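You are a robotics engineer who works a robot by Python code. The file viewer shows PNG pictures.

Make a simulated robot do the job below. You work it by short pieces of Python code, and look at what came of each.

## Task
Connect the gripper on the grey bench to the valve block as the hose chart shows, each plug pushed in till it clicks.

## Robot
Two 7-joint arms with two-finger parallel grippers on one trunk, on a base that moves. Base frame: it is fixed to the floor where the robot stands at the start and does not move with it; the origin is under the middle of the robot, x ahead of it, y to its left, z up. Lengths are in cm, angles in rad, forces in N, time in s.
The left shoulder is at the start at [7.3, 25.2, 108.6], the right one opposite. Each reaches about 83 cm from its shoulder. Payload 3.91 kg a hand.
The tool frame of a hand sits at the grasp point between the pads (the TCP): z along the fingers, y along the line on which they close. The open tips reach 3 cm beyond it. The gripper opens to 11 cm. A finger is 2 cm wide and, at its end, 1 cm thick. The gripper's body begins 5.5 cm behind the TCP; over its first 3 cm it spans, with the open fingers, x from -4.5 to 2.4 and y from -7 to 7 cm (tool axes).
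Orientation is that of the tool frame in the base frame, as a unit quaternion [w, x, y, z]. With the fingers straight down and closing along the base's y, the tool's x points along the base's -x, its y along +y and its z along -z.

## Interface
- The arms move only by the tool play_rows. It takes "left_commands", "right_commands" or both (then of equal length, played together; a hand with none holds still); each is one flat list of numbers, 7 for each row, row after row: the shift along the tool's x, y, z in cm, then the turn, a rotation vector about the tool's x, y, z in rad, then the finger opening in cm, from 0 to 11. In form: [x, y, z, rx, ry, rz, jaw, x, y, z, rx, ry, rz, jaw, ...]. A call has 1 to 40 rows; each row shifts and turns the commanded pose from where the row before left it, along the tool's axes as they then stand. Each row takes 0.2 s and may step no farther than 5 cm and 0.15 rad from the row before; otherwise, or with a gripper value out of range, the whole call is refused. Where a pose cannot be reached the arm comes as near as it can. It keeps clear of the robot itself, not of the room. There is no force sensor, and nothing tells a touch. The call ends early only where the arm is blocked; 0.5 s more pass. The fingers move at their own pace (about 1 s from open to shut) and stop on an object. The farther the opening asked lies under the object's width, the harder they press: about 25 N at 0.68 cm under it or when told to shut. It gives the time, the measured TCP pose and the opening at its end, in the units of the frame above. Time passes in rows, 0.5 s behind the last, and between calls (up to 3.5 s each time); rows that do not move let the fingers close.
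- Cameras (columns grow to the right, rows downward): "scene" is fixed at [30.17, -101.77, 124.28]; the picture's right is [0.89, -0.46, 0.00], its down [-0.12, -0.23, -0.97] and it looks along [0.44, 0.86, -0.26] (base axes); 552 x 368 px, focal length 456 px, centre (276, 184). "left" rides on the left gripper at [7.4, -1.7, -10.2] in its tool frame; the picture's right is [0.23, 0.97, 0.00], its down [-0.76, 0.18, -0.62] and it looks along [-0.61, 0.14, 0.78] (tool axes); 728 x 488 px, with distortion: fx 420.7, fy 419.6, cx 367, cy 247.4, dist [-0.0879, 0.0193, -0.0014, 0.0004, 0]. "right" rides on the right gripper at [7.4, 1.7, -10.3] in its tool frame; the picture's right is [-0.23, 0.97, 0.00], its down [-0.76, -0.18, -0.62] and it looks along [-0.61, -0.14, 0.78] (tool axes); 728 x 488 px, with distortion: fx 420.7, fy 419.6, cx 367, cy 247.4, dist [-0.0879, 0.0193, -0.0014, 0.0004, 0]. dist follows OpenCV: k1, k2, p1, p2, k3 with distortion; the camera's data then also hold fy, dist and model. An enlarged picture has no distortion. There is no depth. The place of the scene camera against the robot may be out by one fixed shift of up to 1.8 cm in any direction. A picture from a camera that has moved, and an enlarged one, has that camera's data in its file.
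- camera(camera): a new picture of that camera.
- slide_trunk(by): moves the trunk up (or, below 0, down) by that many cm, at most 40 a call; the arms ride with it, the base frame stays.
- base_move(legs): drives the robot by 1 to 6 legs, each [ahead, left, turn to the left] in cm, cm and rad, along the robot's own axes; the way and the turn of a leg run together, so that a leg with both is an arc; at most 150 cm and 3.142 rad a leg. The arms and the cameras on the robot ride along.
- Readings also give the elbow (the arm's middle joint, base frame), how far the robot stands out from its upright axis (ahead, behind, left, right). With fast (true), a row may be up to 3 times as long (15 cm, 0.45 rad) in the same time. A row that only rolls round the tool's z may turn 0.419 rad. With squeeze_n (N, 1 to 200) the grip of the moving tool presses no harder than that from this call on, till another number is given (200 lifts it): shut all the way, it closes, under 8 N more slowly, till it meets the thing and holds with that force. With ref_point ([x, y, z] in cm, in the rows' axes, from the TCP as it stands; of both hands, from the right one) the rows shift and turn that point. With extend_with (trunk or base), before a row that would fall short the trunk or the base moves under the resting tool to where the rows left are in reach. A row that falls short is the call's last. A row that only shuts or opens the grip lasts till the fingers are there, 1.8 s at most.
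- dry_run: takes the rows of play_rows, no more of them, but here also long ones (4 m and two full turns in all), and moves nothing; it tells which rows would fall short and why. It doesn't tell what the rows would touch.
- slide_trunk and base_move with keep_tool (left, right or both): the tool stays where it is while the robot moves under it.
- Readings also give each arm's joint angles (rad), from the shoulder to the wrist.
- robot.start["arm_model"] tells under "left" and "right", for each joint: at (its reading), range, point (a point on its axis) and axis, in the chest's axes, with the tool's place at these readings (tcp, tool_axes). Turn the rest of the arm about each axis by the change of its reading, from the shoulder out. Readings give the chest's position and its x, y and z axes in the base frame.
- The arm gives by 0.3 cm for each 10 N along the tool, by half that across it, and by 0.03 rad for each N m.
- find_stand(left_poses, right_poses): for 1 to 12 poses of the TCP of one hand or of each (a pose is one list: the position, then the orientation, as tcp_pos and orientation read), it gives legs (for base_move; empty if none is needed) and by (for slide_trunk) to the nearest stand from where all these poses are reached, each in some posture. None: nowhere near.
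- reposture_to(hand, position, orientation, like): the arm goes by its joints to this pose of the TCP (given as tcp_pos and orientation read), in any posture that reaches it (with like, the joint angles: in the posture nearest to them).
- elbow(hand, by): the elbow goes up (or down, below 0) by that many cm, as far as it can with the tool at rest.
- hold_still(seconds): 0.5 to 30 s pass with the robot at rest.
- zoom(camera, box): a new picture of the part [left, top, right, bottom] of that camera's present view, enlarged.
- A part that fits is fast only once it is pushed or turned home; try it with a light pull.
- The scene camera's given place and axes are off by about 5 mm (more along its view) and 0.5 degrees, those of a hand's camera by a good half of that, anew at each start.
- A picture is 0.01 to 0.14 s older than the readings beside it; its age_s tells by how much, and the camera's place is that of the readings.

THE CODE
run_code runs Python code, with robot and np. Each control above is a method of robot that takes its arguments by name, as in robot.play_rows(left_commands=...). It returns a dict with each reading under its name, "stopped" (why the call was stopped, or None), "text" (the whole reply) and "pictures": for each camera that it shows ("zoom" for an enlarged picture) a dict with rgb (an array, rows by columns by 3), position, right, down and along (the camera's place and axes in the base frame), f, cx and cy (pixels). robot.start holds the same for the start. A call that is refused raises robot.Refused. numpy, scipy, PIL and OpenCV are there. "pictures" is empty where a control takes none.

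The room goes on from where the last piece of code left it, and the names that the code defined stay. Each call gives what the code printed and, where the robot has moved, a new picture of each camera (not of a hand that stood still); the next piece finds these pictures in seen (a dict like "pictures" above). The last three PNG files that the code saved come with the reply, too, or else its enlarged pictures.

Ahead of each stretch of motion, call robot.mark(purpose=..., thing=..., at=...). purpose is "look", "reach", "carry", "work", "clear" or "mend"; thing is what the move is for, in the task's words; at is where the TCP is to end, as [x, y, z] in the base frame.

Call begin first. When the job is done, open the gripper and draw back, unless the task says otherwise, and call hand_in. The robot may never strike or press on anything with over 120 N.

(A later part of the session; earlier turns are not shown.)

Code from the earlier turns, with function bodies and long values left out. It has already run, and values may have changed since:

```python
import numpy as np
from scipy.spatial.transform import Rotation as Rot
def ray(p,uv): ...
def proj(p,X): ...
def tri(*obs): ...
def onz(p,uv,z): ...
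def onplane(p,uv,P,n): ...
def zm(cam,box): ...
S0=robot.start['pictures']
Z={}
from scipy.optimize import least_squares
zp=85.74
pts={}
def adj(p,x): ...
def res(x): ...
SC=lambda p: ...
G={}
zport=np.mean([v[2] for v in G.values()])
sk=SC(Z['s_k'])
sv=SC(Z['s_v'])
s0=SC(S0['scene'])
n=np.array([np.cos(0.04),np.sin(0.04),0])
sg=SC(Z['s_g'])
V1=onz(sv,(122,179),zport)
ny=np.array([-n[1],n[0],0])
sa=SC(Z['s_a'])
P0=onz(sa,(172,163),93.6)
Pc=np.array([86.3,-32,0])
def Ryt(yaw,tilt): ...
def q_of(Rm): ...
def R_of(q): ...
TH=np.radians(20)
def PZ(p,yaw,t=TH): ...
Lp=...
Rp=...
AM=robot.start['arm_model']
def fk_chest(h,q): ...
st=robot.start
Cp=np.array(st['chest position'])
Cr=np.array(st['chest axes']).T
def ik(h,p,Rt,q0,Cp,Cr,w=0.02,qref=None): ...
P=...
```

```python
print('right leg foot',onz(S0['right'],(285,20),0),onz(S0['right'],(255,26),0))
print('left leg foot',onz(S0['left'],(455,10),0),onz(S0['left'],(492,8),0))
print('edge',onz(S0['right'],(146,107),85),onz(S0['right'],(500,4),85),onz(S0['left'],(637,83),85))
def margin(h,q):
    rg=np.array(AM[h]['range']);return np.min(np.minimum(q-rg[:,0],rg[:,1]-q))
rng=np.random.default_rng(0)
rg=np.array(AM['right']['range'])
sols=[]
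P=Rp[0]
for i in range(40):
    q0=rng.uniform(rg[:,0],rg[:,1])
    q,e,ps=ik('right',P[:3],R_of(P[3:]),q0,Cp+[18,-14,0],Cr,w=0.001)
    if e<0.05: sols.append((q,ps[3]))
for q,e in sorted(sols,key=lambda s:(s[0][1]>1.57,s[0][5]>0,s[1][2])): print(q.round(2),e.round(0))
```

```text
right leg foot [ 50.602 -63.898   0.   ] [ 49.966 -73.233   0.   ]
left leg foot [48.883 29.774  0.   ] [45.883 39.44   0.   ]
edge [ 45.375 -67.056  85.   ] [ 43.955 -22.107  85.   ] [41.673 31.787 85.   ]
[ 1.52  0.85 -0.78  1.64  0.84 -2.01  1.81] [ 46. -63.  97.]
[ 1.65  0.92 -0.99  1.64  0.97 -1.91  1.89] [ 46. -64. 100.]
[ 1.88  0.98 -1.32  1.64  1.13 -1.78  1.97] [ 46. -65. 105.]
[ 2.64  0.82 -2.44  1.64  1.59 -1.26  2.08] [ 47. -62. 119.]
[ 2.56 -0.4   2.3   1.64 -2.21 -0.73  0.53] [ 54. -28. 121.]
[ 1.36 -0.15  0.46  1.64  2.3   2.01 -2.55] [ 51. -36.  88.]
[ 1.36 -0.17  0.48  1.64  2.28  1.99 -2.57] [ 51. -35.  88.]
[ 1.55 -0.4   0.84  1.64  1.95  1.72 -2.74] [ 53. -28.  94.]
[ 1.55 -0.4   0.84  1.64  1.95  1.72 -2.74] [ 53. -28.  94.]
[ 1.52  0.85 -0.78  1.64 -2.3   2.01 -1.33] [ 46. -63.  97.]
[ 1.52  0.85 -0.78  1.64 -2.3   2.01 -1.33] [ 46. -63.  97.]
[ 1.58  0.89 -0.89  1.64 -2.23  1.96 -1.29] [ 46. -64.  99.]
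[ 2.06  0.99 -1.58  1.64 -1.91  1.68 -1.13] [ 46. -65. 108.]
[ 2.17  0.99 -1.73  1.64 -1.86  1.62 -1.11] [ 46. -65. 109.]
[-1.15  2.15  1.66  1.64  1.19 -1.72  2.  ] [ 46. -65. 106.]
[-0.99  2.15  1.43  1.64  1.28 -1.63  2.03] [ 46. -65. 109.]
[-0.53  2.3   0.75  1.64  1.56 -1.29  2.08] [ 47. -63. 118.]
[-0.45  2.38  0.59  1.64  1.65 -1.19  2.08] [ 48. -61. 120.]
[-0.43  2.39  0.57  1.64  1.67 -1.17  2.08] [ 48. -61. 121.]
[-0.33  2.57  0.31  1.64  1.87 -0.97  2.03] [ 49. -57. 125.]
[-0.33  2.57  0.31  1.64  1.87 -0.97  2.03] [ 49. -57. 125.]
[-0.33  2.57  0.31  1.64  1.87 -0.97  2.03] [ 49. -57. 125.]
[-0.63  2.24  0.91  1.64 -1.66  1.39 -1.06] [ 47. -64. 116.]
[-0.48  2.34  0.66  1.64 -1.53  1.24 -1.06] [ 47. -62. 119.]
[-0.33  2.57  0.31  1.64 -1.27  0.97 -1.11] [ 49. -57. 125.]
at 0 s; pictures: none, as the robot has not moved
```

```python
qR0=np.array(st['right_joint angles'])
B=np.array([18,-12,0])
for tgt in ([68,-54,110],[64,-54,115],[70,-53,105]):
  for like in ([2.06,0.99,-1.58,1.64,-1.91,1.68,-1.13],[2.06,0.99,-1.58,1.64,1.23,-1.68,2.0],[2.6,0.9,-2.2,1.64,-1.6,1.4,-1.1]):
    q,e,ps=ik('right',tgt,Ryt(-1.37,TH),np.array(like),Cp+B,Cr)
    path=[];
    for s_ in np.linspace(0,1,11):
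        p,Rm,pp,_=fk_chest('right',qR0+(q-qR0)*s_);path.append(Cr@p+Cp+B)
    path=np.array(path);d=path[-1]-path[0];d/=np.linalg.norm(d)
    dev=np.linalg.norm(np.cross(path-path[0],d),axis=1).max()
    print(tgt,q.round(2),'e %.2f dev %.1f'%(e,dev),'min',path.min(0).round(0),'max',path.max(0).round(0))
for Bx in ([16,-12,0],[18,-12,0],[20,-12,0]):
    print(Bx)
    for h,PP,q0 in(('left',Lp,np.array(st['left_joint angles'])),('right',Rp,np.array([2.06,0.99,-1.58,1.64,-1.91,1.68,-1.13]))):
        for P in PP:
            q,e,ps=ik(h,P[:3],R_of(P[3:]),q0,Cp+Bx,Cr)
            print(' ',h,P[:3],'err %.2f'%e,q.round(2),'m %.2f'%margin(h,q),'elbow',ps[3].round(0))
```

```text
[68, -54, 110] [ 2.64  1.03 -1.7   1.69 -1.59  2.01 -1.2 ] e 0.00 dev 35.2 min [ 59. -82. 108.] max [ 72. -46. 136.]
[68, -54, 110] [ 2.64  1.03 -1.7   1.69  1.55 -2.01  1.95] e 0.00 dev 23.8 min [ 50. -71. 103.] max [ 68. -49. 127.]
[68, -54, 110] [ 2.94  0.97 -2.12  1.69 -1.44  1.82 -1.21] e 0.00 dev 35.9 min [ 59. -85. 107.] max [ 75. -43. 131.]
[64, -54, 115] [ 2.97  1.03 -1.95  1.74 -1.42  2.01 -1.19] e 0.12 dev 34.8 min [ 59. -83. 112.] max [ 70. -44. 136.]
[64, -54, 115] [ 2.97  1.03 -1.95  1.74  1.72 -2.01  1.95] e 0.13 dev 21.5 min [ 49. -70. 106.] max [ 64. -49. 127.]
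[64, -54, 115] [ 2.97  1.03 -1.95  1.74 -1.42  2.01 -1.19] e 0.12 dev 34.8 min [ 59. -83. 112.] max [ 70. -44. 136.]
[70, -53, 105] [ 2.36  1.01 -1.48  1.7  -1.73  2.01 -1.17] e 0.00 dev 34.6 min [ 59. -81. 103.] max [ 73. -47. 136.]
[70, -53, 105] [ 2.36  1.01 -1.48  1.7   1.42 -2.01  1.97] e 0.00 dev 24.4 min [ 51. -71. 101.] max [ 70. -49. 127.]
[70, -53, 105] [ 2.84  0.94 -2.15  1.7  -1.48  1.71 -1.16] e 0.00 dev 36.5 min [ 59. -86. 103.] max [ 77. -43. 129.]
[16, -12, 0]
  left [62.5, -3.4, 88.3] err 0.00 [ 2.12  0.29 -1.66  1.71 -1.56  1.83  0.03] m 0.18 elbow [ 56.  20. 109.]
  left [50.9, 26.5, 88.3] err 0.00 [ 2.04  1.36 -1.59  2.4  -1.82  1.83 -0.52] m 0.11 elbow [ 33.  45. 108.]
  left [57.6, 26.5, 88.3] err 0.00 [ 2.04  1.22 -1.57  2.17 -1.83  1.81 -0.64] m 0.19 elbow [ 37.  43. 108.]
  left [79.3, 5.4, 92.0] err 0.00 [ 2.13  0.57 -1.56  1.53 -1.85  1.4  -2.12] m 0.60 elbow [ 53.  29. 109.]
  left [79.8, -6.4, 92.0] err 0.00 [ 2.16  0.26 -1.61  1.34 -1.83  1.41 -2.  ] m 0.60 elbow [ 56.  19. 110.]
  right [73.4, -55.5, 88.3] err 0.00 [ 2.06  0.97 -1.58  1.53 -1.92  1.65 -1.22] m 0.36 elbow [ 45. -63. 108.]
  right [51.9, -27.0, 88.3] err 0.00 [ 2.06  0.52 -1.61  2.24 -1.59  1.89  0.15] m 0.12 elbow [ 53. -51. 107.]
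  right [59.9, -26.8, 88.3] err 0.00 [ 2.04  0.5  -1.57  1.98 -1.69  1.91 -0.14] m 0.10 elbow [ 54. -51. 107.]
  right [80.5, -26.3, 92.0] err 0.00 [ 2.11  0.48 -1.54  1.45 -1.85  1.4  -2.2 ] m 0.61 elbow [ 54. -50. 109.]
  right [81.0, -38.2, 92.0] err 0.00 [ 2.1   0.73 -1.52  1.48 -1.81  1.35 -2.41] m 0.59 elbow [ 50. -57. 108.]
[18, -12, 0]
  left [62.5, -3.4, 88.3] err 0.00 [ 2.13  0.31 -1.67  1.78 -1.54  1.82  0.1 ] m 0.18 elbow [ 58.  20. 109.]
  left [50.9, 26.5, 88.3] err 0.00 [ 2.04  1.4  -1.6   2.47 -1.82  1.83 -0.5 ] m 0.04 elbow [ 34.  45. 108.]
  left [57.6, 26.5, 88.3] err 0.00 [ 2.04  1.26 -1.57  2.25 -1.83  1.82 -0.61] m 0.19 elbow [ 38.  44. 108.]
  left [79.3, 5.4, 92.0] err 0.00 [ 2.12  0.61 -1.56  1.63 -1.86  1.43 -2.06] m 0.58 elbow [ 54.  30. 109.]
  left [79.8, -6.4, 92.0] err 0.00 [ 2.15  0.3  -1.6   1.44 -1.85  1.43 -1.93] m 0.58 elbow [ 58.  20. 110.]
  right [73.4, -55.5, 88.3] err 0.00 [ 2.06  1.02 -1.58  1.62 -1.92  1.66 -1.18] m 0.35 elbow [ 45. -64. 108.]
  right [51.9, -27.0, 88.3] err 0.00 [ 2.07  0.52 -1.62  2.31 -1.57  1.88  0.22] m 0.13 elbow [ 56. -51. 107.]
  right [59.9, -26.8, 88.3] err 0.00 [ 2.04  0.51 -1.58  2.05 -1.66  1.91 -0.08] m 0.10 elbow [ 56. -51. 107.]
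  right [80.5, -26.3, 92.0] err 0.00 [ 2.11  0.52 -1.54  1.55 -1.86  1.41 -2.14] m 0.60 elbow [ 56. -51. 109.]
  right [81.0, -38.2, 92.0] err 0.00 [ 2.1   0.78 -1.52  1.58 -1.82  1.36 -2.36] m 0.64 elbow [ 51. -58. 109.]
[20, -12, 0]
  left [62.5, -3.4, 88.3] err 0.00 [ 2.14  0.32 -1.68  1.86 -1.52  1.81  0.16] m 0.19 elbow [ 60.  21. 109.]
  left [50.9, 26.5, 88.3] err 0.50 [ 1.91  1.44 -1.47  2.51 -1.81  1.85 -0.49] m 0.00 elbow [ 34.  46. 107.]
  left [57.6, 26.5, 88.3] err 0.00 [ 2.04  1.3  -1.58  2.32 -1.83  1.82 -0.58] m 0.19 elbow [ 39.  44. 108.]
  left [79.3, 5.4, 92.0] err 0.00 [ 2.12  0.64 -1.55  1.72 -1.87  1.45 -2.01] m 0.56 elbow [ 56.  31. 109.]
  left [79.8, -6.4, 92.0] err 0.00 [ 2.15  0.33 -1.59  1.54 -1.86  1.46 -1.87] m 0.55 elbow [ 60.  21. 110.]
  right [73.4, -55.5, 88.3] err 0.00 [ 2.06  1.07 -1.58  1.71 -1.92  1.67 -1.14] m 0.34 elbow [ 46. -65. 108.]
  right [51.9, -27.0, 88.3] err 0.00 [ 2.08  0.51 -1.64  2.36 -1.55  1.87  0.29] m 0.14 elbow [ 58. -51. 108.]
  right [59.9, -26.8, 88.3] err 0.00 [ 2.05  0.52 -1.59  2.12 -1.64  1.91 -0.01] m 0.10 elbow [ 58. -51. 107.]
  right [80.5, -26.3, 92.0] err 0.00 [ 2.12  0.56 -1.55  1.64 -1.86  1.43 -2.08] m 0.58 elbow [ 57. -52. 109.]
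  right [81.0, -38.2, 92.0] err 0.00 [ 2.1   0.82 -1.52  1.67 -1.83  1.37 -2.31] m 0.63 elbow [ 52. -60. 109.]
at 0 s; pictures: none, as the robot has not moved
```

```python
from scipy.spatial.transform import Slerp
def rows_from(p0,R0,poses):
    out=[];p=np.array(p0,float);Rm=np.array(R0)
    for pp,RR,j in poses:
        out+=list(Rm.T@(np.array(pp)-p))+list(Rot.from_matrix(Rm.T@RR).as_rotvec())+[j]
        p=np.array(pp,float);Rm=RR
    return [float(a) for a in out]
pR=np.array(st['right_tcp_pos']);RR0=R_of(st['right_orientation'])
pL=np.array(st['left_tcp_pos']);RL0=R_of(st['left_orientation'])
def seq(picks,ports,B):
    o=[]
    for (p,y),q in zip(picks,ports):
        p=np.array(p)-B;q=np.array(q)-B
        o+=[(p+[0,0,7],Ryt(y,TH),5),(p,Ryt(y,TH),5),(p+[0,0,7],Ryt(y,TH),5),(q+[-4,0,3],Ryt(.04,TH),5),(q,Ryt(.04,TH),5),(q+[-4,0,7],Ryt(.04,TH),5)]
    return o
for B in ([16,-4,0],[17,-8,0],[17,-12,0]):
    B=np.array(B)
    o=seq([([73.4,-55.5,88.3],-1.37),([59.9,-26.8,88.3],-1.53),([51.9,-27,88.3],-1.56)],[[80.5,-26.3,92],[80.7,-30.3,92],[80.9,-34.3,92]],B)
    print(B,robot.dry_run(right_commands=rows_from(pR,RR0,o))['text'])
    o=seq([([62.5,-3.4,88.3],1.76),([57.6,26.5,88.3],1.57),([50.9,26.5,88.3],1.59)],[[79.6,-2.5,92],[79.3,5.4,92],[79.5,1.5,92]],B)
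    print(B,robot.dry_run(left_commands=rows_from(pL,RL0,o))['text'])
```

```text
[16 -4  0] right hand would fall short: row 14 (row 14: joint 2, 7 at its end (1 is at the shoulder); short by 3.6 cm and 0.0 rad; another posture of the arm reaches the last pose; with extend_with the robot looks for a place from which the rows are in reach)
[16 -4  0] every row is in reach
[17 -8  0] right hand would fall short: row 13, 14, 15 (row 13: joint 2, 7 at its end (1 is at the shoulder); short by 1.5 cm and 0.087 rad; another posture of the arm reaches the last pose; with extend_with the robot looks for a place from which the rows are in reach)
[17 -8  0] every row is in reach
[ 17 -12   0] right hand would fall short: row 5, 6, 7, 8, 9, 10, 13, 14, 15, 16 (row 5: joint 2 at its end (1 is at the shoulder); short by 4.9 cm and 0.0 rad; another posture of the arm reaches the last pose; with extend_with the robot looks for a place from which the rows are in reach)
[ 17 -12   0] every row is in reach
at 0 s; pictures: scene
```

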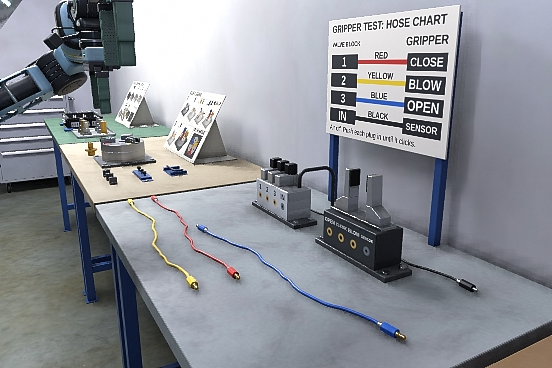

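```python
Z['s_f']=zm('scene',[60,20,152,81])
Z['r_f1']=zm('right',[150,170,300,270])
Z['r_f2']=zm('right',[500,110,650,210])
print('neighbour fixture',onz(S0['right'],(95,255),85),onz(S0['right'],(40,365),85))
```

```text
neighbour fixture [ 65.744 -89.427  85.   ] [  90.695 -122.888   85.   ]
at 0 s; pictures: 038_zoom.png, 039_zoom.png, 040_zoom.png
```

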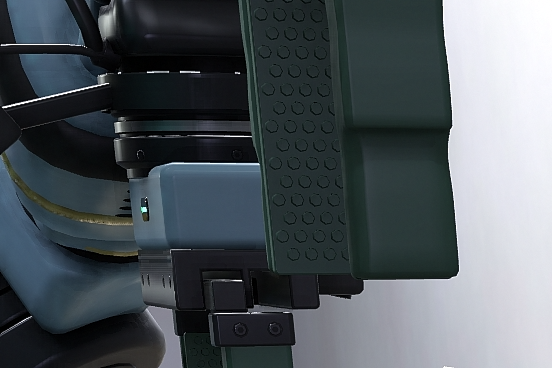

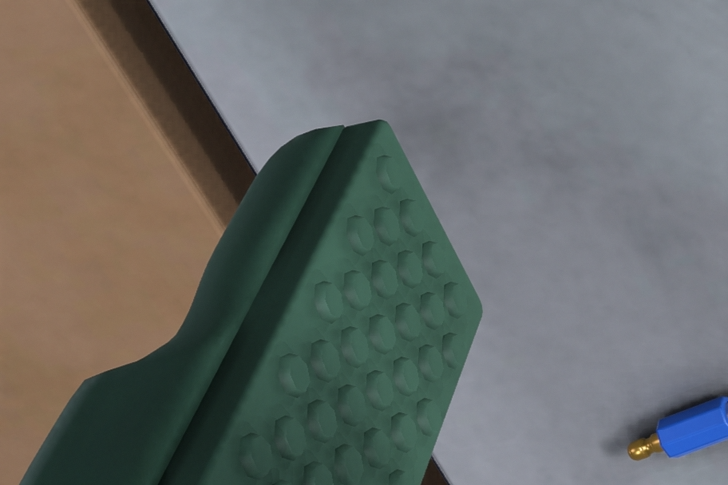

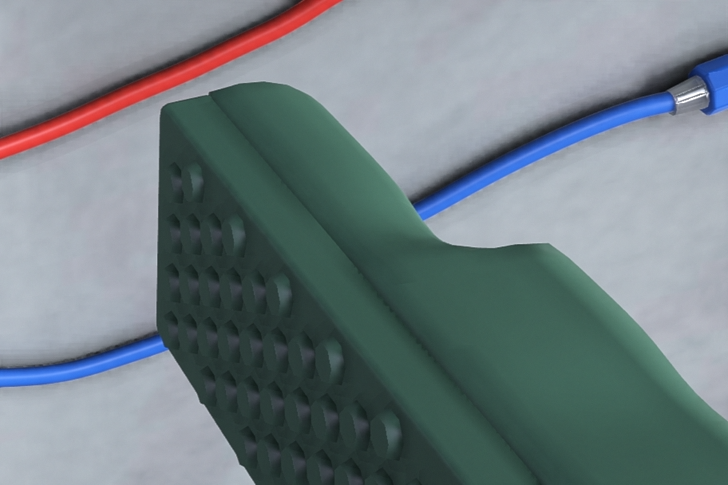

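```python
def totool(X,p,Rm): return Rm.T@(np.array(X)-p)
for z,uvs,y in(('r_f1',[(386,119),(484,312)],-5.5),('r_f2',[(162,105),(156,332)],5.5)):
    for uv in uvs:
        print(z,totool(onplane(Z[z],uv,pR+RR0[:,1]*y,RR0[:,1]),pR,RR0))
sf=SC(Z['s_f'])
for uv,y in [((270,274),5.5),((352,279),-5.7),((458,277),-5.7),((452,128),-6.2)]:
    print(totool(onplane(sf,uv,pR+RR0[:,1]*y,RR0[:,1]),pR,RR0))
Z['l_f1']=zm('left',[110,105,260,205])
Z['l_f2']=zm('left',[470,170,620,270])
```

```text
r_f1 [ 0.459 -5.5    3.636]
r_f1 [-1.552 -5.5    3.626]
r_f2 [1.301 5.5   1.998]
r_f2 [-0.494  5.5    2.036]
[1.134 5.5   3.224]
[ 0.994 -5.7    3.257]
[-1.111 -5.7    3.235]
[-1.137 -6.2    0.314]
at 0 s; pictures: 041_zoom.png, 042_zoom.png
```

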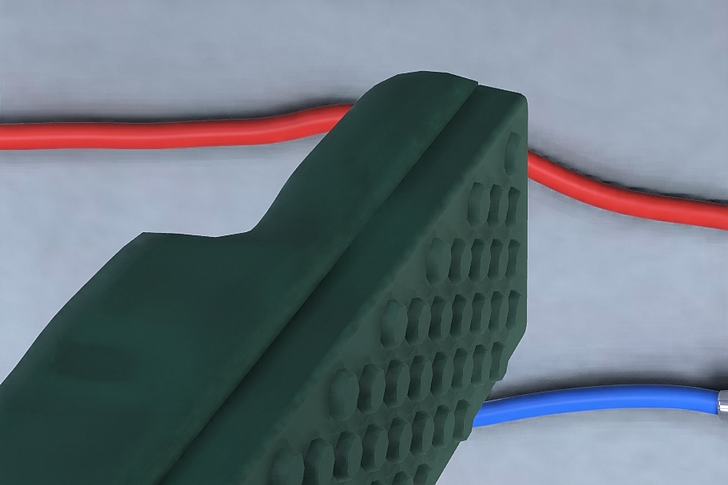

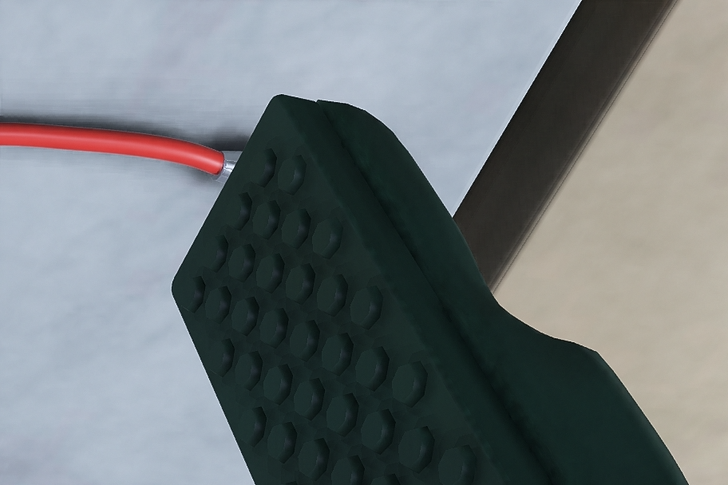

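```python
tgt=[53,-42,106];Rt=Ryt(-1.37,TH)
q,e,ps=ik('right',tgt,Rt,np.array([2.5,1.0,-1.7,1.7,-1.65,1.9,-1.2]),Cp,Cr);print(q,e,ps[3])
robot.mark(purpose='reach',thing='blue hose plug',at=tgt)
try:
    r=robot.reposture_to(hand='right',position=tgt,orientation=q_of(Rt),like=[float(a) for a in q]);print(r['text'])
except robot.Refused as ex: print('refused',ex)
```

```text
[ 2.527  0.993 -1.695  1.635 -1.66   1.923 -1.212] 1.991508499716079e-06 [ 26.241 -51.495 116.661]
time_s: 7.9
left_tcp_pos: [43.07, 4.02, 117.28]
left_orientation: [0.001, 0.0, 1.0, 0.0]
left_grip_width: 11.02
left_joint angles: [2.501, 0.251, -1.21, 1.548, -1.161, 2.009, -1.679]
left_elbow: [37.22, 30.42, 122.66]
right_tcp_pos: [52.96, -42.03, 106.04]
right_orientation: [0.134, 0.622, 0.764, -0.111]
right_grip_width: 10.99
right_joint angles: [2.487, 1.0, -1.635, 1.639, -1.681, 1.948, -1.218]
right_elbow: [26.28, -51.49, 115.79]
trunk travel left (down, up): [-35.0, 16.4]
robot x, y, heading: [-0.34, -0.01, 0.001]
stands out: [60.1, 30.6, 37.9, 58.4]
chest position: [5.49, -0.05, 109.6]
chest axes: [[0.8594, 0.0, -0.5113], [0.0, 1.0, 0.0], [0.5113, 0.0, 0.8594]]
at 8 s; pictures: scene, right
```

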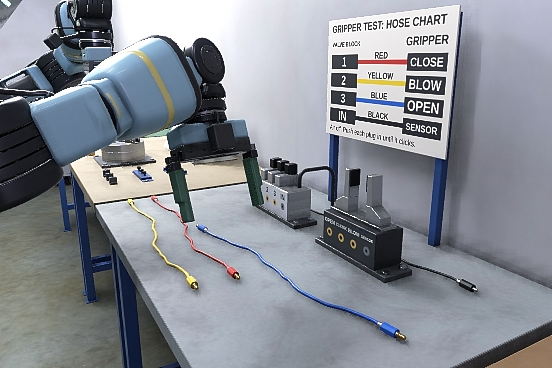

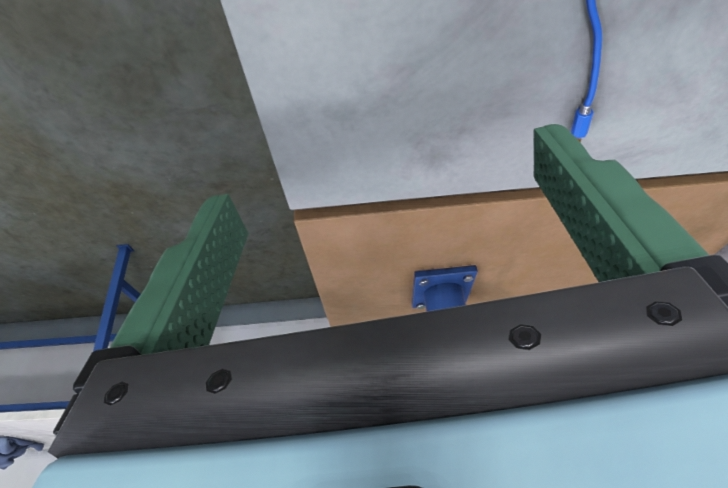

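```python
Z['r1_b']=zm('right',[520,80,640,160])
robot.mark(purpose='reach',thing='blue hose plugs',at=[69.3,-54,106])
r=robot.base_move(legs=[[16.3,-12,0]]);print(r['text'])
```

```text
time_s: 10.0
left_tcp_pos: [59.83, -7.89, 117.42]
left_orientation: [0.001, -0.004, 1.0, 0.0]
left_grip_width: 11.02
left_joint angles: [2.501, 0.251, -1.21, 1.548, -1.161, 2.009, -1.679]
left_elbow: [53.85, 18.84, 122.13]
right_tcp_pos: [69.93, -53.58, 105.9]
right_orientation: [0.134, 0.621, 0.765, -0.109]
right_grip_width: 10.99
right_joint angles: [2.487, 1.0, -1.635, 1.641, -1.681, 1.948, -1.216]
right_elbow: [43.29, -63.4, 116.44]
trunk travel left (down, up): [-35.0, 16.4]
robot x, y, heading: [16.7, -11.77, 0.007]
stands out: [60.1, 30.6, 37.9, 58.5]
chest position: [22.44, -11.82, 109.71]
chest axes: [[0.8591, 0.0044, -0.5118], [-0.0049, 1.0, 0.0004], [0.5118, 0.0022, 0.8591]]
at 10 s; pictures: scene, right, left, 045_zoom.png
```

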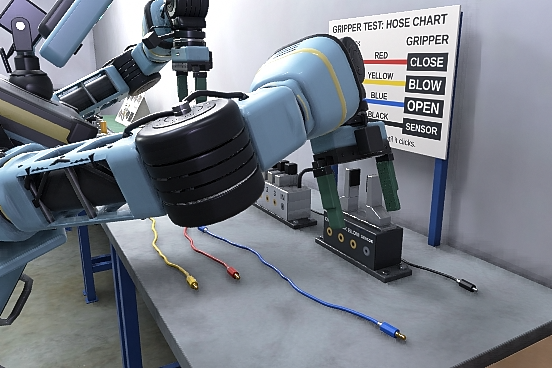

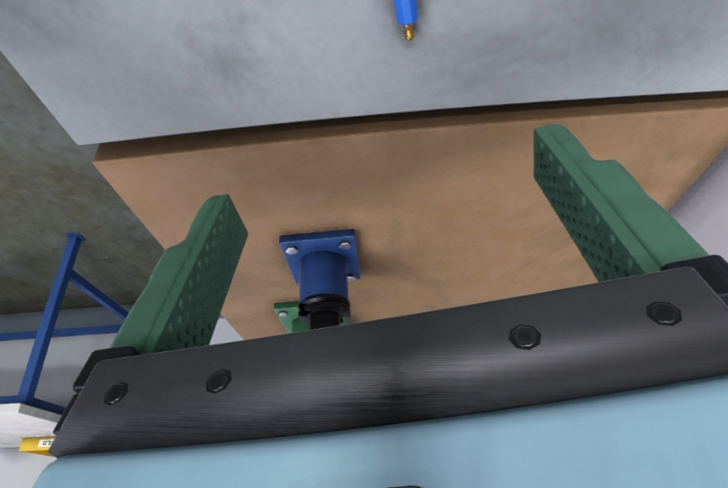

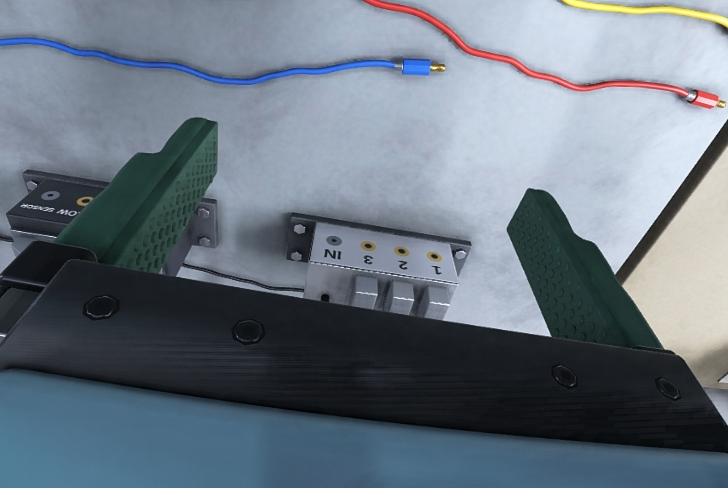

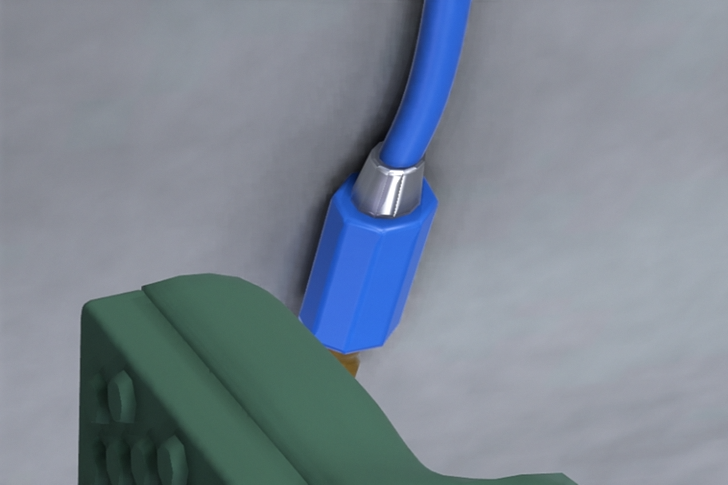

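```python
S1=dict(seen)
Z['l2_v']=zm('left',[280,195,480,328])
Z['l2_b']=zm('left',[360,30,480,110])
Z['r2_b']=zm('right',[345,0,465,80])
```

```text
at 10 s; pictures: 048_zoom.png, 049_zoom.png, 050_zoom.png
```

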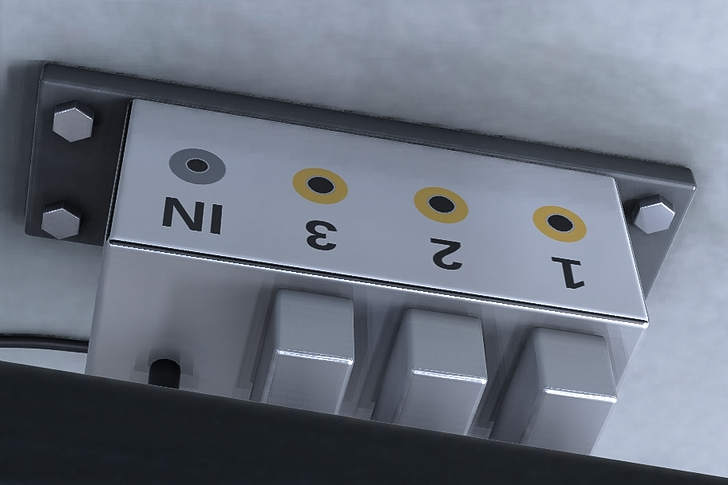

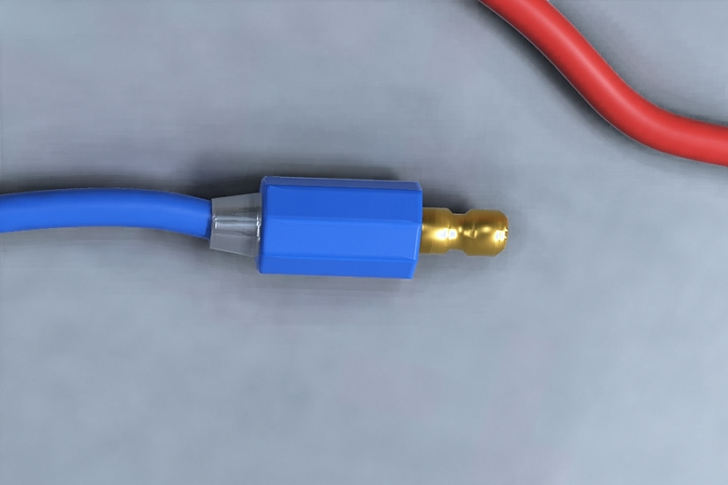

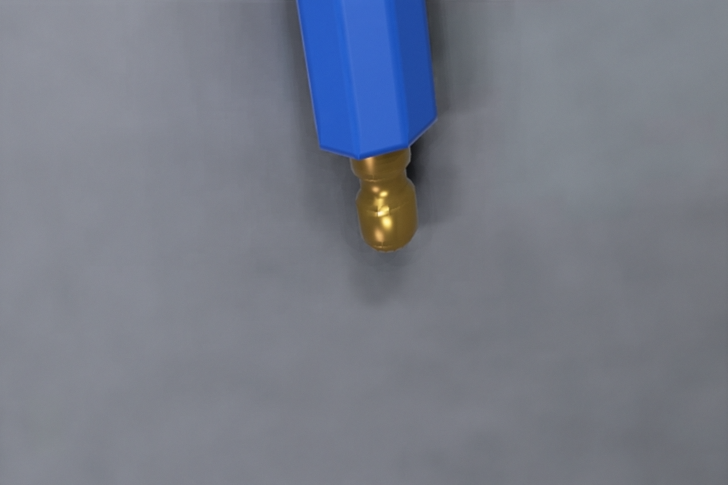

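```python
Z['l2_r']=zm('left',[640,60,728,140])
Z['l2_g']=zm('left',[0,160,120,240])
```

```text
at 10 s; pictures: 051_zoom.png, 052_zoom.png
```

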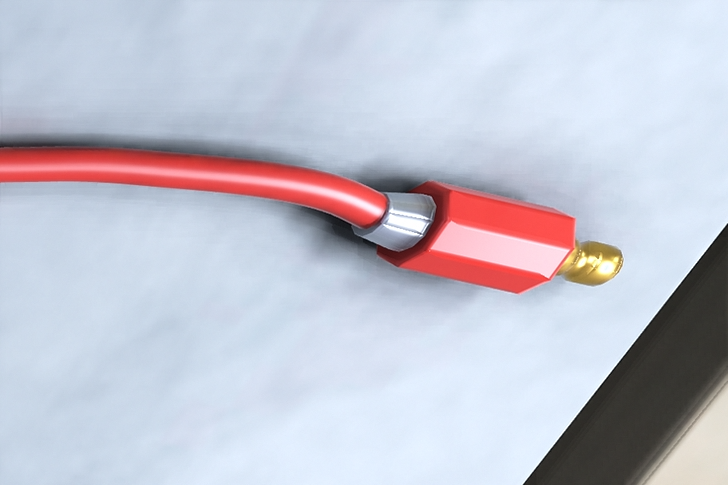

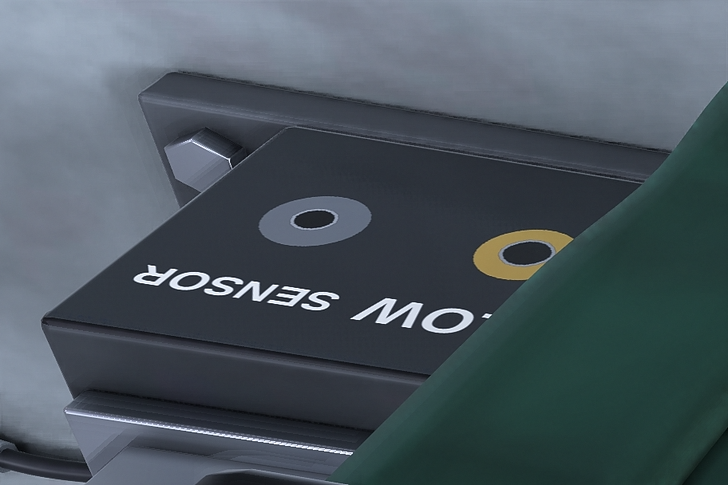

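```python
def camR(p):
    M=np.stack([p['right'],p['down'],p['along']],1).astype(float);u,_,vt=np.linalg.svd(M);return u@vt
def corr(p,d,e=None):
    q=dict(p);Rc=camR(p);pos=np.array(p['position'],float)+Rc@d[:3];Rc=Rc@Rot.from_rotvec(d[3:]).as_matrix()
    if e is not None: pos=pos+e[:3];Rc=Rot.from_rotvec(e[3:]).as_matrix()@Rc
    q['position']=pos;q['right'],q['down'],q['along']=Rc.T;return q
CT={}
for h,p,Rm in(('left',pL,RL0),('right',pR,RR0)):
    c=S0[h];CT[h]=(Rm.T@(c['position']-p),Rm.T@camR(c));print(h,CT[h][0]);print(CT[h][1].T)
def intool(p,h):
    q=dict(p);q['position']=CT[h][0];q['right'],q['down'],q['along']=CT[h][1].T;return q
camof={'l':'left','r':'right','s':'scene'}
OBS=[]  # (picture key, point name, uv, sigma in zoom px)
def ob(z,**k):
    for n_,uv in k.items(): OBS.append((z,n_,uv,1.5 if n_[0] in'VG' else 3.0))
ob('l_y1',yR_tip=(34,86),yR_rear=(231,129),rR_tip=(132,375),rR_rear=(303,403))
ob('r_y1',yR_tip=(157,146),yR_rear=(328,105),rR_tip=(195,398),rR_rear=(351,361))
ob('s_y1',yR_tip=(166,237),yR_rear=(111,163),rR_tip=(424,174),rR_rear=(356,108))
ob('l_b',bL_tip=(432,240),bL_rear=(174,229));ob('r_b',bL_tip=(455,198),bL_rear=(231,281));ob('l2_b',bL_tip=(507,233),bL_rear=(211,224))
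ob('s_y2',bL_rear=(533,276),yL_rear=(86,117),rL_rear=(230,96))
ob('l_y2',yL_tip=(511,201),yL_rear=(319,160),rL_rear=(194,402));ob('l2_r',rL_rear=(372,213),rL_tip=(614,265))
ob('s_b2',bR_tip=(360,261),bR_rear=(200,173));ob('r_b2',bR_tip=(244,265),bR_rear=(397,209));ob('r1_b',bR_rear=(401,154));ob('r2_b',bR_tip=(389,236))
ob('r_g',G0=(557,211),G1=(436.5,234),G2=(317.5,257),G3=(202,279));ob('s_g',G0=(117,160),G1=(185,196),G2=(259,235),G3=(337.5,277))
ob('l2_g',G3=(314.5,220),G2=(529,255))
ob('s_v',V0=(122,179),V1=(164,201),V2=(208,225),V3=(254,250));ob('r_v',V0=(465,332))
ob('l2_v',V0=(560,223),V1=(441,204.5),V2=(320,185),V3=(197,165.5))
FOB=[('r_f1',(1,-5.5),(386,117)),('r_f1',(-1,-5.5),(485,312)),('r_f2',(1,5.5),(161,104)),('r_f2',(-1,5.5),(156,333)),
     ('l_f1',(1,-5.5),(527,94)),('l_f1',(-1,-5.5),(527,334)),('l_f2',(1,5.5),(276,92)),('l_f2',(-1,5.5),(170,290))]
def epoch(z): return z.split('_')[0]
PN={k:v.copy() for k,v in pts.items()};PN['rL_tip']=np.array([57.6,30.3,zp])
CAL={'left':np.zeros(6),'right':np.zeros(6),'scene':np.zeros(6)}
BLK=np.array([81.45,5.4,0.04,82.73,-26.3,0.04,89.5,4.0])
def portpos(nm,b=None):
    b=BLK if b is None else b
    o=b[:3] if nm[0]=='V' else b[3:6];i=int(nm[1])
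    return np.array([o[0]+np.sin(o[2])*b[7]*i,o[1]-np.cos(o[2])*b[7]*i,b[6]])
EP={}
def bundle(verbose=True,sp=0.05,sr=0.002):
    global BLK,ZP,FIN
    names=sorted({o[1] for o in OBS if o[1][0] not in'VG'});eps=sorted({epoch(o[0]) for o in OBS if o[0][0]!='s'})
    x0=np.r_[CAL['left'],CAL['right'],CAL['scene'],BLK,85.74,1.0,3.0,np.concatenate([PN[k][:2] for k in names]),np.concatenate([EP.get(e,np.zeros(6)) for e in eps])]
    def unpack(x):
        c={'left':x[:6],'right':x[6:12],'scene':x[12:18]};b=x[18:26];z=x[26];fa,fz=x[27:29]
        P={k:np.r_[x[29+2*i:31+2*i],z] for i,k in enumerate(names)};o=29+2*len(names)
        E={e:x[o+6*i:o+6*i+6] for i,e in enumerate(eps)};return c,b,z,fa,fz,P,E
    def f(x):
        c,b,z,fa,fz,P,E=unpack(x);r=[];cache={}
        for k,nm,uv,sg in OBS:
            if k not in cache: cache[k]=corr(Z[k],c[camof[k[0]]],E.get(epoch(k)))
            r.append((proj(cache[k],portpos(nm,b) if nm[0] in'VG' else P[nm])-uv)/sg)
        for k,(sx,y),uv in FOB:
            h=camof[k[0]];r.append((proj(corr(intool(Z[k],h),c[h]),[sx*fa,y,fz])-uv)/4)
        r=np.concatenate(r);sg=np.r_[[.25]*3,[.005]*3]
        return np.r_[r,c['left']/sg,c['right']/sg,c['scene']/np.r_[[1.2]*3,[.009]*3],(fa-1)/.05,(fz-3)/.1,(b[7]-4)/.02,np.concatenate([E[e]/np.r_[[sp]*3,[sr]*3] for e in eps])]
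    s=least_squares(f,x0);c,BLK,ZP,fa,fz,P,E=unpack(s.x);CAL.update(c);PN.update(P);EP.update(E);FIN=(fa,fz)
    sd=np.sqrt(np.diag(np.linalg.inv(s.jac.T@s.jac)))
    if verbose:
        print('cost',s.cost,'n',len(s.fun))
        for k in c:print(k,c[k][:3],c[k][3:]*1000)
        print('sd',sd[:12]);print('BLK',BLK,'sd',sd[18:26],'zp',ZP,sd[26],'finger',fa,fz)
        for e in eps:print(e,E[e][:3],E[e][3:]*1000)
        for i,o in enumerate(OBS):
            if np.abs(s.fun[2*i:2*i+2]).max()>1.5:print('big',o,s.fun[2*i:2*i+2]*o[3])
        print('finger res',s.fun[2*len(OBS):2*len(OBS)+2*len(FOB)]*4)
bundle()
for k,v in PN.items():print(k,v)
```

```text
left [  7.28   -1.92  -10.245]
[[ 0.229  0.973  0.   ]
 [-0.76   0.179 -0.624]
 [-0.608  0.143  0.781]]
right [  7.399   1.589 -10.268]
[[-0.227  0.974 -0.003]
 [-0.762 -0.18  -0.622]
 [-0.606 -0.139  0.783]]
cost 12.677378418948896 n 169
left [-0.011  0.06   0.137] [ 0.545 -4.27   1.235]
right [-0.338 -0.004 -0.158] [ 1.546 -1.178  1.229]
scene [ 1.019 -0.132 -0.817] [-1.237  1.421  2.789]
sd [0.043 0.073 0.077 0.003 0.002 0.002 0.042 0.065 0.074 0.003 0.002 0.002]
BLK [ 81.897   5.409   0.035  83.062 -26.631   0.034  89.24    4.005] sd [0.16  0.103 0.005 0.132 0.08  0.005 0.176 0.013] zp 85.4937199053825 0.1712481256350624 finger 0.9747111031231054 2.9401577146085205
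l [ 0.007  0.012 -0.002] [ 0.735 -0.439 -0.114]
l2 [-0.003 -0.05  -0.   ] [-2.354  0.462 -0.301]
r [ 0.001 -0.005  0.038] [ 0.234 -2.161 -0.628]
r1 [-0.009  0.01  -0.016] [ 1.036  0.927 -0.008]
r2 [ 0.004  0.035 -0.02 ] [ 2.088 -0.01   0.387]
finger res [ 0.973 -0.047  1.595 -0.181 -1.881  0.455 -0.478  1.17   1.619 -0.72  -0.072 -0.646  0.923  1.075 -0.848  0.848]
yR_tip [ 51.99  -30.961  85.494]
yR_rear [ 51.93  -25.994  85.494]
rR_tip [ 60.172 -30.814  85.494]
rR_rear [ 59.971 -25.868  85.494]
bL_tip [62.004  0.218 85.494]
bL_rear [62.964 -4.623 85.494]
yL_tip [51.146 30.144 85.494]
yL_rear [51.206 25.248 85.494]
rL_rear [58.007 25.347 85.494]
bR_tip [ 74.196 -59.707  85.494]
bR_rear [ 73.266 -54.907  85.494]
rL_tip [57.798 30.265 85.494]
at 10 s; pictures: none, as the robot has not moved
```

```python
for h in('left','right'):
    p=np.array(r[h+'_tcp_pos']);Rm=R_of(r[h+'_orientation']);c=S1[h]
    print(h,Rm.T@(c['position']-p),Rot.from_matrix((Rm.T@camR(c))@CT[h][1].T).as_rotvec()*1000)
    Cp1=np.array(r['chest position']);Cr1=np.array(r['chest axes']).T
    a,b,_,_=fk_chest(h,r[h+'_joint angles']);print(' fk',Cr1@a+Cp1,p,'cam from fk',(Cr1@b).T@(c['position']-Cr1@a-Cp1))
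    a,b,_,_=fk_chest(h,st[h+'_joint angles']);print(' start: cam from fk',(Cr@b).T@(S0[h]['position']-Cr@a-Cp))
p=np.array([52.96,-42.03,106.04]);Rm=R_of([0.134,0.622,0.764,-0.111]);print('r1',Rm.T@(Z['r1_b']['position']-p))
print(Z['l2_v']['position'],Z['l2_g']['position'],S1['left']['position'])
from scipy.ndimage import gaussian_filter1d
def dense(p0,R0,j0,wps,blend=1.5,v=4.0,w=0.125):
    # wps: (pos,R,jaw); returns finely sampled, corner-rounded path and its length in rows
    K=[np.r_[p0,0,0,0,j0]]+[np.r_[p,Rot.from_matrix(R_@R0.T).as_rotvec(),j] for p,R_,j in wps];K=np.array(K,float)
    seg=[max(np.linalg.norm(b[:3]-a[:3])/v,np.linalg.norm(b[3:6]-a[3:6])/w,1e-3) for a,b in zip(K[:-1],K[1:])]
    s=np.r_[0,np.cumsum(seg)];t=np.linspace(0,s[-1],600)
    D=np.stack([np.interp(t,s,K[:,i]) for i in range(7)],1)
    sg=min(blend/v/(t[1]-t[0]),120)
    if len(wps)>1 and sg>0.5:
        n_=599;E=np.r_[2*D[0]-D[n_:0:-1],D,2*D[-1]-D[-2::-1]];D=gaussian_filter1d(E,sg,axis=0)[n_:n_+600]
    d=np.diff(D,axis=0);s=np.r_[0,np.cumsum(np.maximum(np.maximum(np.linalg.norm(d[:,:3],axis=1)/v,np.linalg.norm(d[:,3:6],axis=1)/w),1e-9))]
    return D,s
def timing(N,a=2.5,b=3.5):
    t=np.arange(N)+.5;vv=np.minimum(1,np.minimum(t/a,(N-t)/b));return np.cumsum(vv)/vv.sum(),vv.sum()/vv.max()
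CMD={}
def plan(paths,blend=1.5,v=4.0,w=0.125,nmin=1):
    Ds={h:dense(*CMD[h],wp,blend,v,w) for h,wp in paths.items()};Lm=max(s[-1] for _,s in Ds.values())
    N=nmin
    while timing(N)[1]<Lm-1e-6:N+=1
    u=timing(N)[0];out={}
    for h,(D,s) in Ds.items():
        X=np.stack([np.interp(u*s[-1],s,D[:,i]) for i in range(7)],1)
        out[h]=[(x[:3],Rot.from_rotvec(x[3:6]).as_matrix()@CMD[h][1],float(np.clip(x[6],0,11))) for x in X]
    return out
def cmds(P): return {h+'_commands':rows_from(CMD[h][0],CMD[h][1],ps) for h,ps in P.items()}
LOG=[]
def report(r,hs=('left','right')):
    print('t',r['time_s'],'stopped',r['stopped'],'chest',r['chest position'])
    for h in hs:
        p=np.array(r[h+'_tcp_pos']);Rm=R_of(r[h+'_orientation'])
        print(h,'tcp',p,'meas-cmd',p-CMD[h][0],'rot mrad',(Rot.from_matrix(Rm@CMD[h][1].T).as_rotvec()*1000).round(0),'grip',r[h+'_grip_width'],'q',np.round(r[h+'_joint angles'],2),'elbow',r[h+'_elbow'])
def play(P,**kw):
    global last
    r=robot.play_rows(**cmds(P),**kw);last=r
    for h,ps in P.items():CMD[h]=ps[-1]
    LOG.append((dict(CMD),{k:v for k,v in r.items() if k!='pictures'}))
    report(r,list(P))
    if r['stopped'] or 'short' in r['text']:print(r['text'])
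    return r
for h in('left','right'):CMD[h]=(np.array(r[h+'_tcp_pos']),R_of(r[h+'_orientation']),11.0)
last=r
def grasp_pose(tip,rear,back=3.9,up=2.56,tilt=TH):
    d=np.array(tip)-rear;yaw=np.arctan2(d[1],d[0]);f=np.array([np.cos(yaw),np.sin(yaw),0])
    return np.array(tip)-f*back+[0,0,up],Ryt(yaw,tilt),yaw
gL=grasp_pose(PN['bL_tip'],PN['bL_rear']);gR=grasp_pose(PN['bR_tip'],PN['bR_rear']);print(gL[0],gL[2],gR[0],gR[2])
hov=lambda g,d=4.5:g[0]-g[1][:,2]*d
P=plan({'left':[(hov(gL,12),gL[1],5),(hov(gL),gL[1],4)],'right':[(hov(gR,12),gR[1],5),(hov(gR),gR[1],4)]},blend=3)
print(len(P['left']),robot.dry_run(**cmds(P))['text'])
```

```text
left [  7.292  -1.532 -10.165] [-0.361  0.962  3.652]
 fk [ 59.913  -7.726 117.363] [ 59.83  -7.89 117.42] cam from fk [  7.394  -1.684 -10.211]
 start: cam from fk [  7.213  -1.774 -10.244]
right [  7.225   1.703 -10.335] [ 2.143 -2.111 -2.875]
 fk [ 70.014 -53.581 106.123] [ 69.93 -53.58 105.9 ] cam from fk [  7.31    1.646 -10.133]
 start: cam from fk [  7.237   1.766 -10.265]
r1 [  7.363   1.841 -10.311]
[ 52.53  -9.48 127.57] [ 52.53  -9.48 127.57] [ 52.53  -9.48 127.57]
[62.763 -3.608 88.054] 1.7666218249500965 [ 73.454 -55.878  88.054] -1.3793727240717035
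19 every row is in reach
at 10 s; pictures: scene
```

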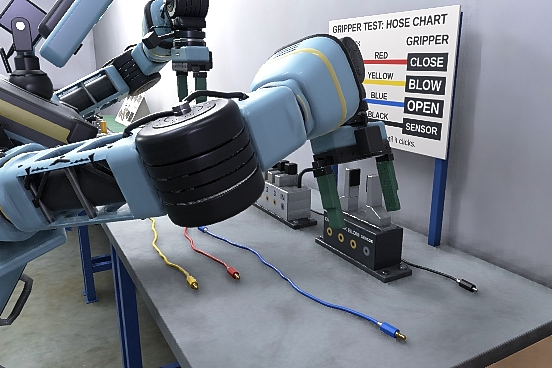

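```python
def ortho(M): u,_,vt=np.linalg.svd(np.array(M,float));return u@vt
CT['left']=(np.array([7.37,-1.7,-10.25]),ortho(np.array([[.228,.974,0],[-.761,.179,-.623],[-.607,.141,.782]]).T))
CT['right']=(np.array([7.37,1.7,-10.25]),ortho(np.array([[-.228,.974,0],[-.761,-.179,-.623],[-.607,-.141,.782]]).T))
def tool_from_cam(p,h):
    Rm=camR(p)@CT[h][1].T;return np.array(p['position'])-Rm@CT[h][0],Rm
for h in('left','right'):
    a,b=tool_from_cam(S1[h],h);CMD[h]=((a+CMD[h][0])/2,Rot.from_matrix([b,CMD[h][1]]).mean().as_matrix(),11.0)
P=plan({'left':[(hov(gL,12),gL[1],5),(hov(gL),gL[1],4)],'right':[(hov(gR,12),gR[1],5),(hov(gR),gR[1],4)]},blend=3)
robot.mark(purpose='reach',thing='blue hose plugs',at=[float(a) for a in gR[0]])
r=play(P)
```

```text
t 14.5 stopped None chest [22.3, -11.76, 109.74]
left tcp [62.81 -5.15 92.2 ] meas-cmd [-0.252 -0.033 -0.082] rot mrad [ 2.  4. -5.] grip 4.02 q [ 2.46  0.18 -1.96  1.68 -1.24  1.58 -0.01] elbow [55.71, 16.45, 119.56]
right tcp [ 73.16 -54.53  92.39] meas-cmd [-0.001 -0.163  0.108] rot mrad [-1.  3. -1.] grip 3.96 q [ 2.26  0.98 -1.74  1.59 -1.81  1.67 -1.17] elbow [45.0, -63.03, 111.53]
at 15 s; pictures: scene, right, left
```

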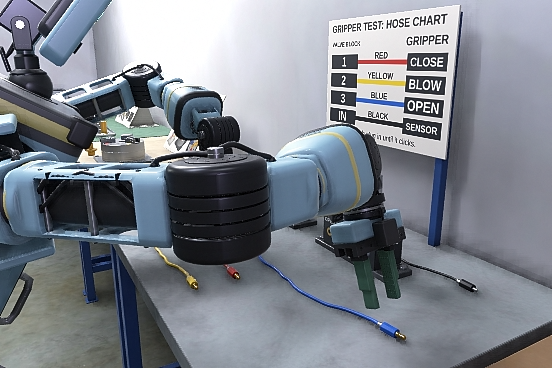

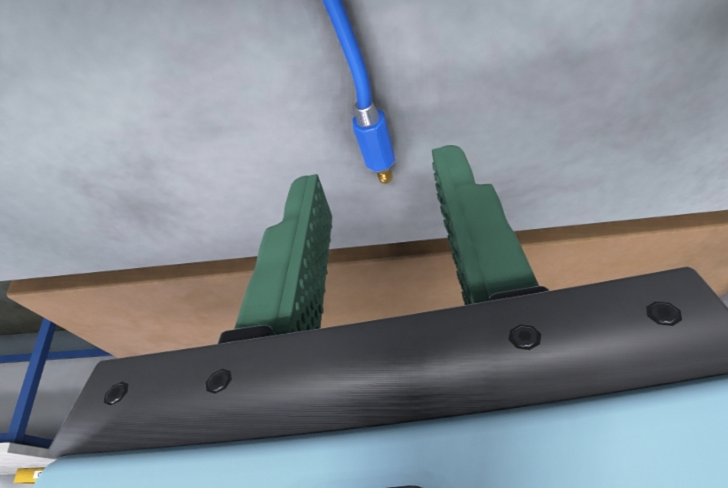

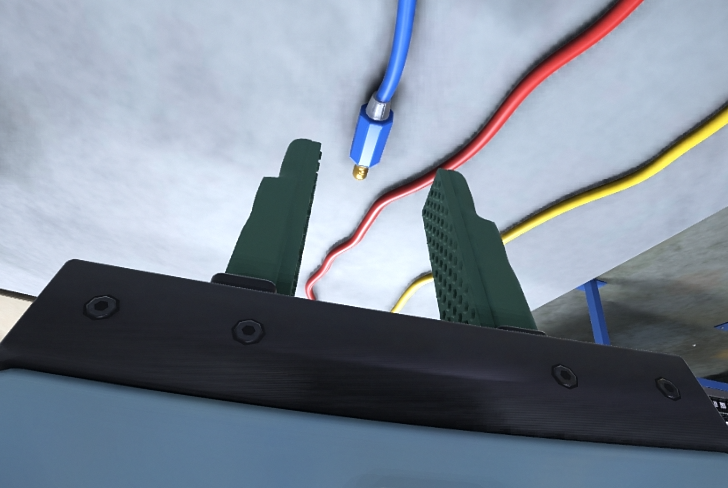

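```python
Z['l3_b']=zm('left',[290,85,460,198])
Z['r3_b']=zm('right',[295,92,465,205])
for k,h,t in(('l3_b','left','bL'),('r3_b','right','bR')):
    c=corr(Z[k],CAL[h]);print(k,proj(c,[PN[t+'_tip'],PN[t+'_rear']]),tool_from_cam(Z[k],h)[0]-CMD[h][0])
```

```text
l3_b [[275.392 396.989]
 [370.544  56.998]] [-0.095  0.023 -0.148]
r3_b [[395.296 375.305]
 [306.094  47.497]] [ 0.009 -0.026 -0.021]
at 15 s; pictures: 057_zoom.png, 058_zoom.png
```

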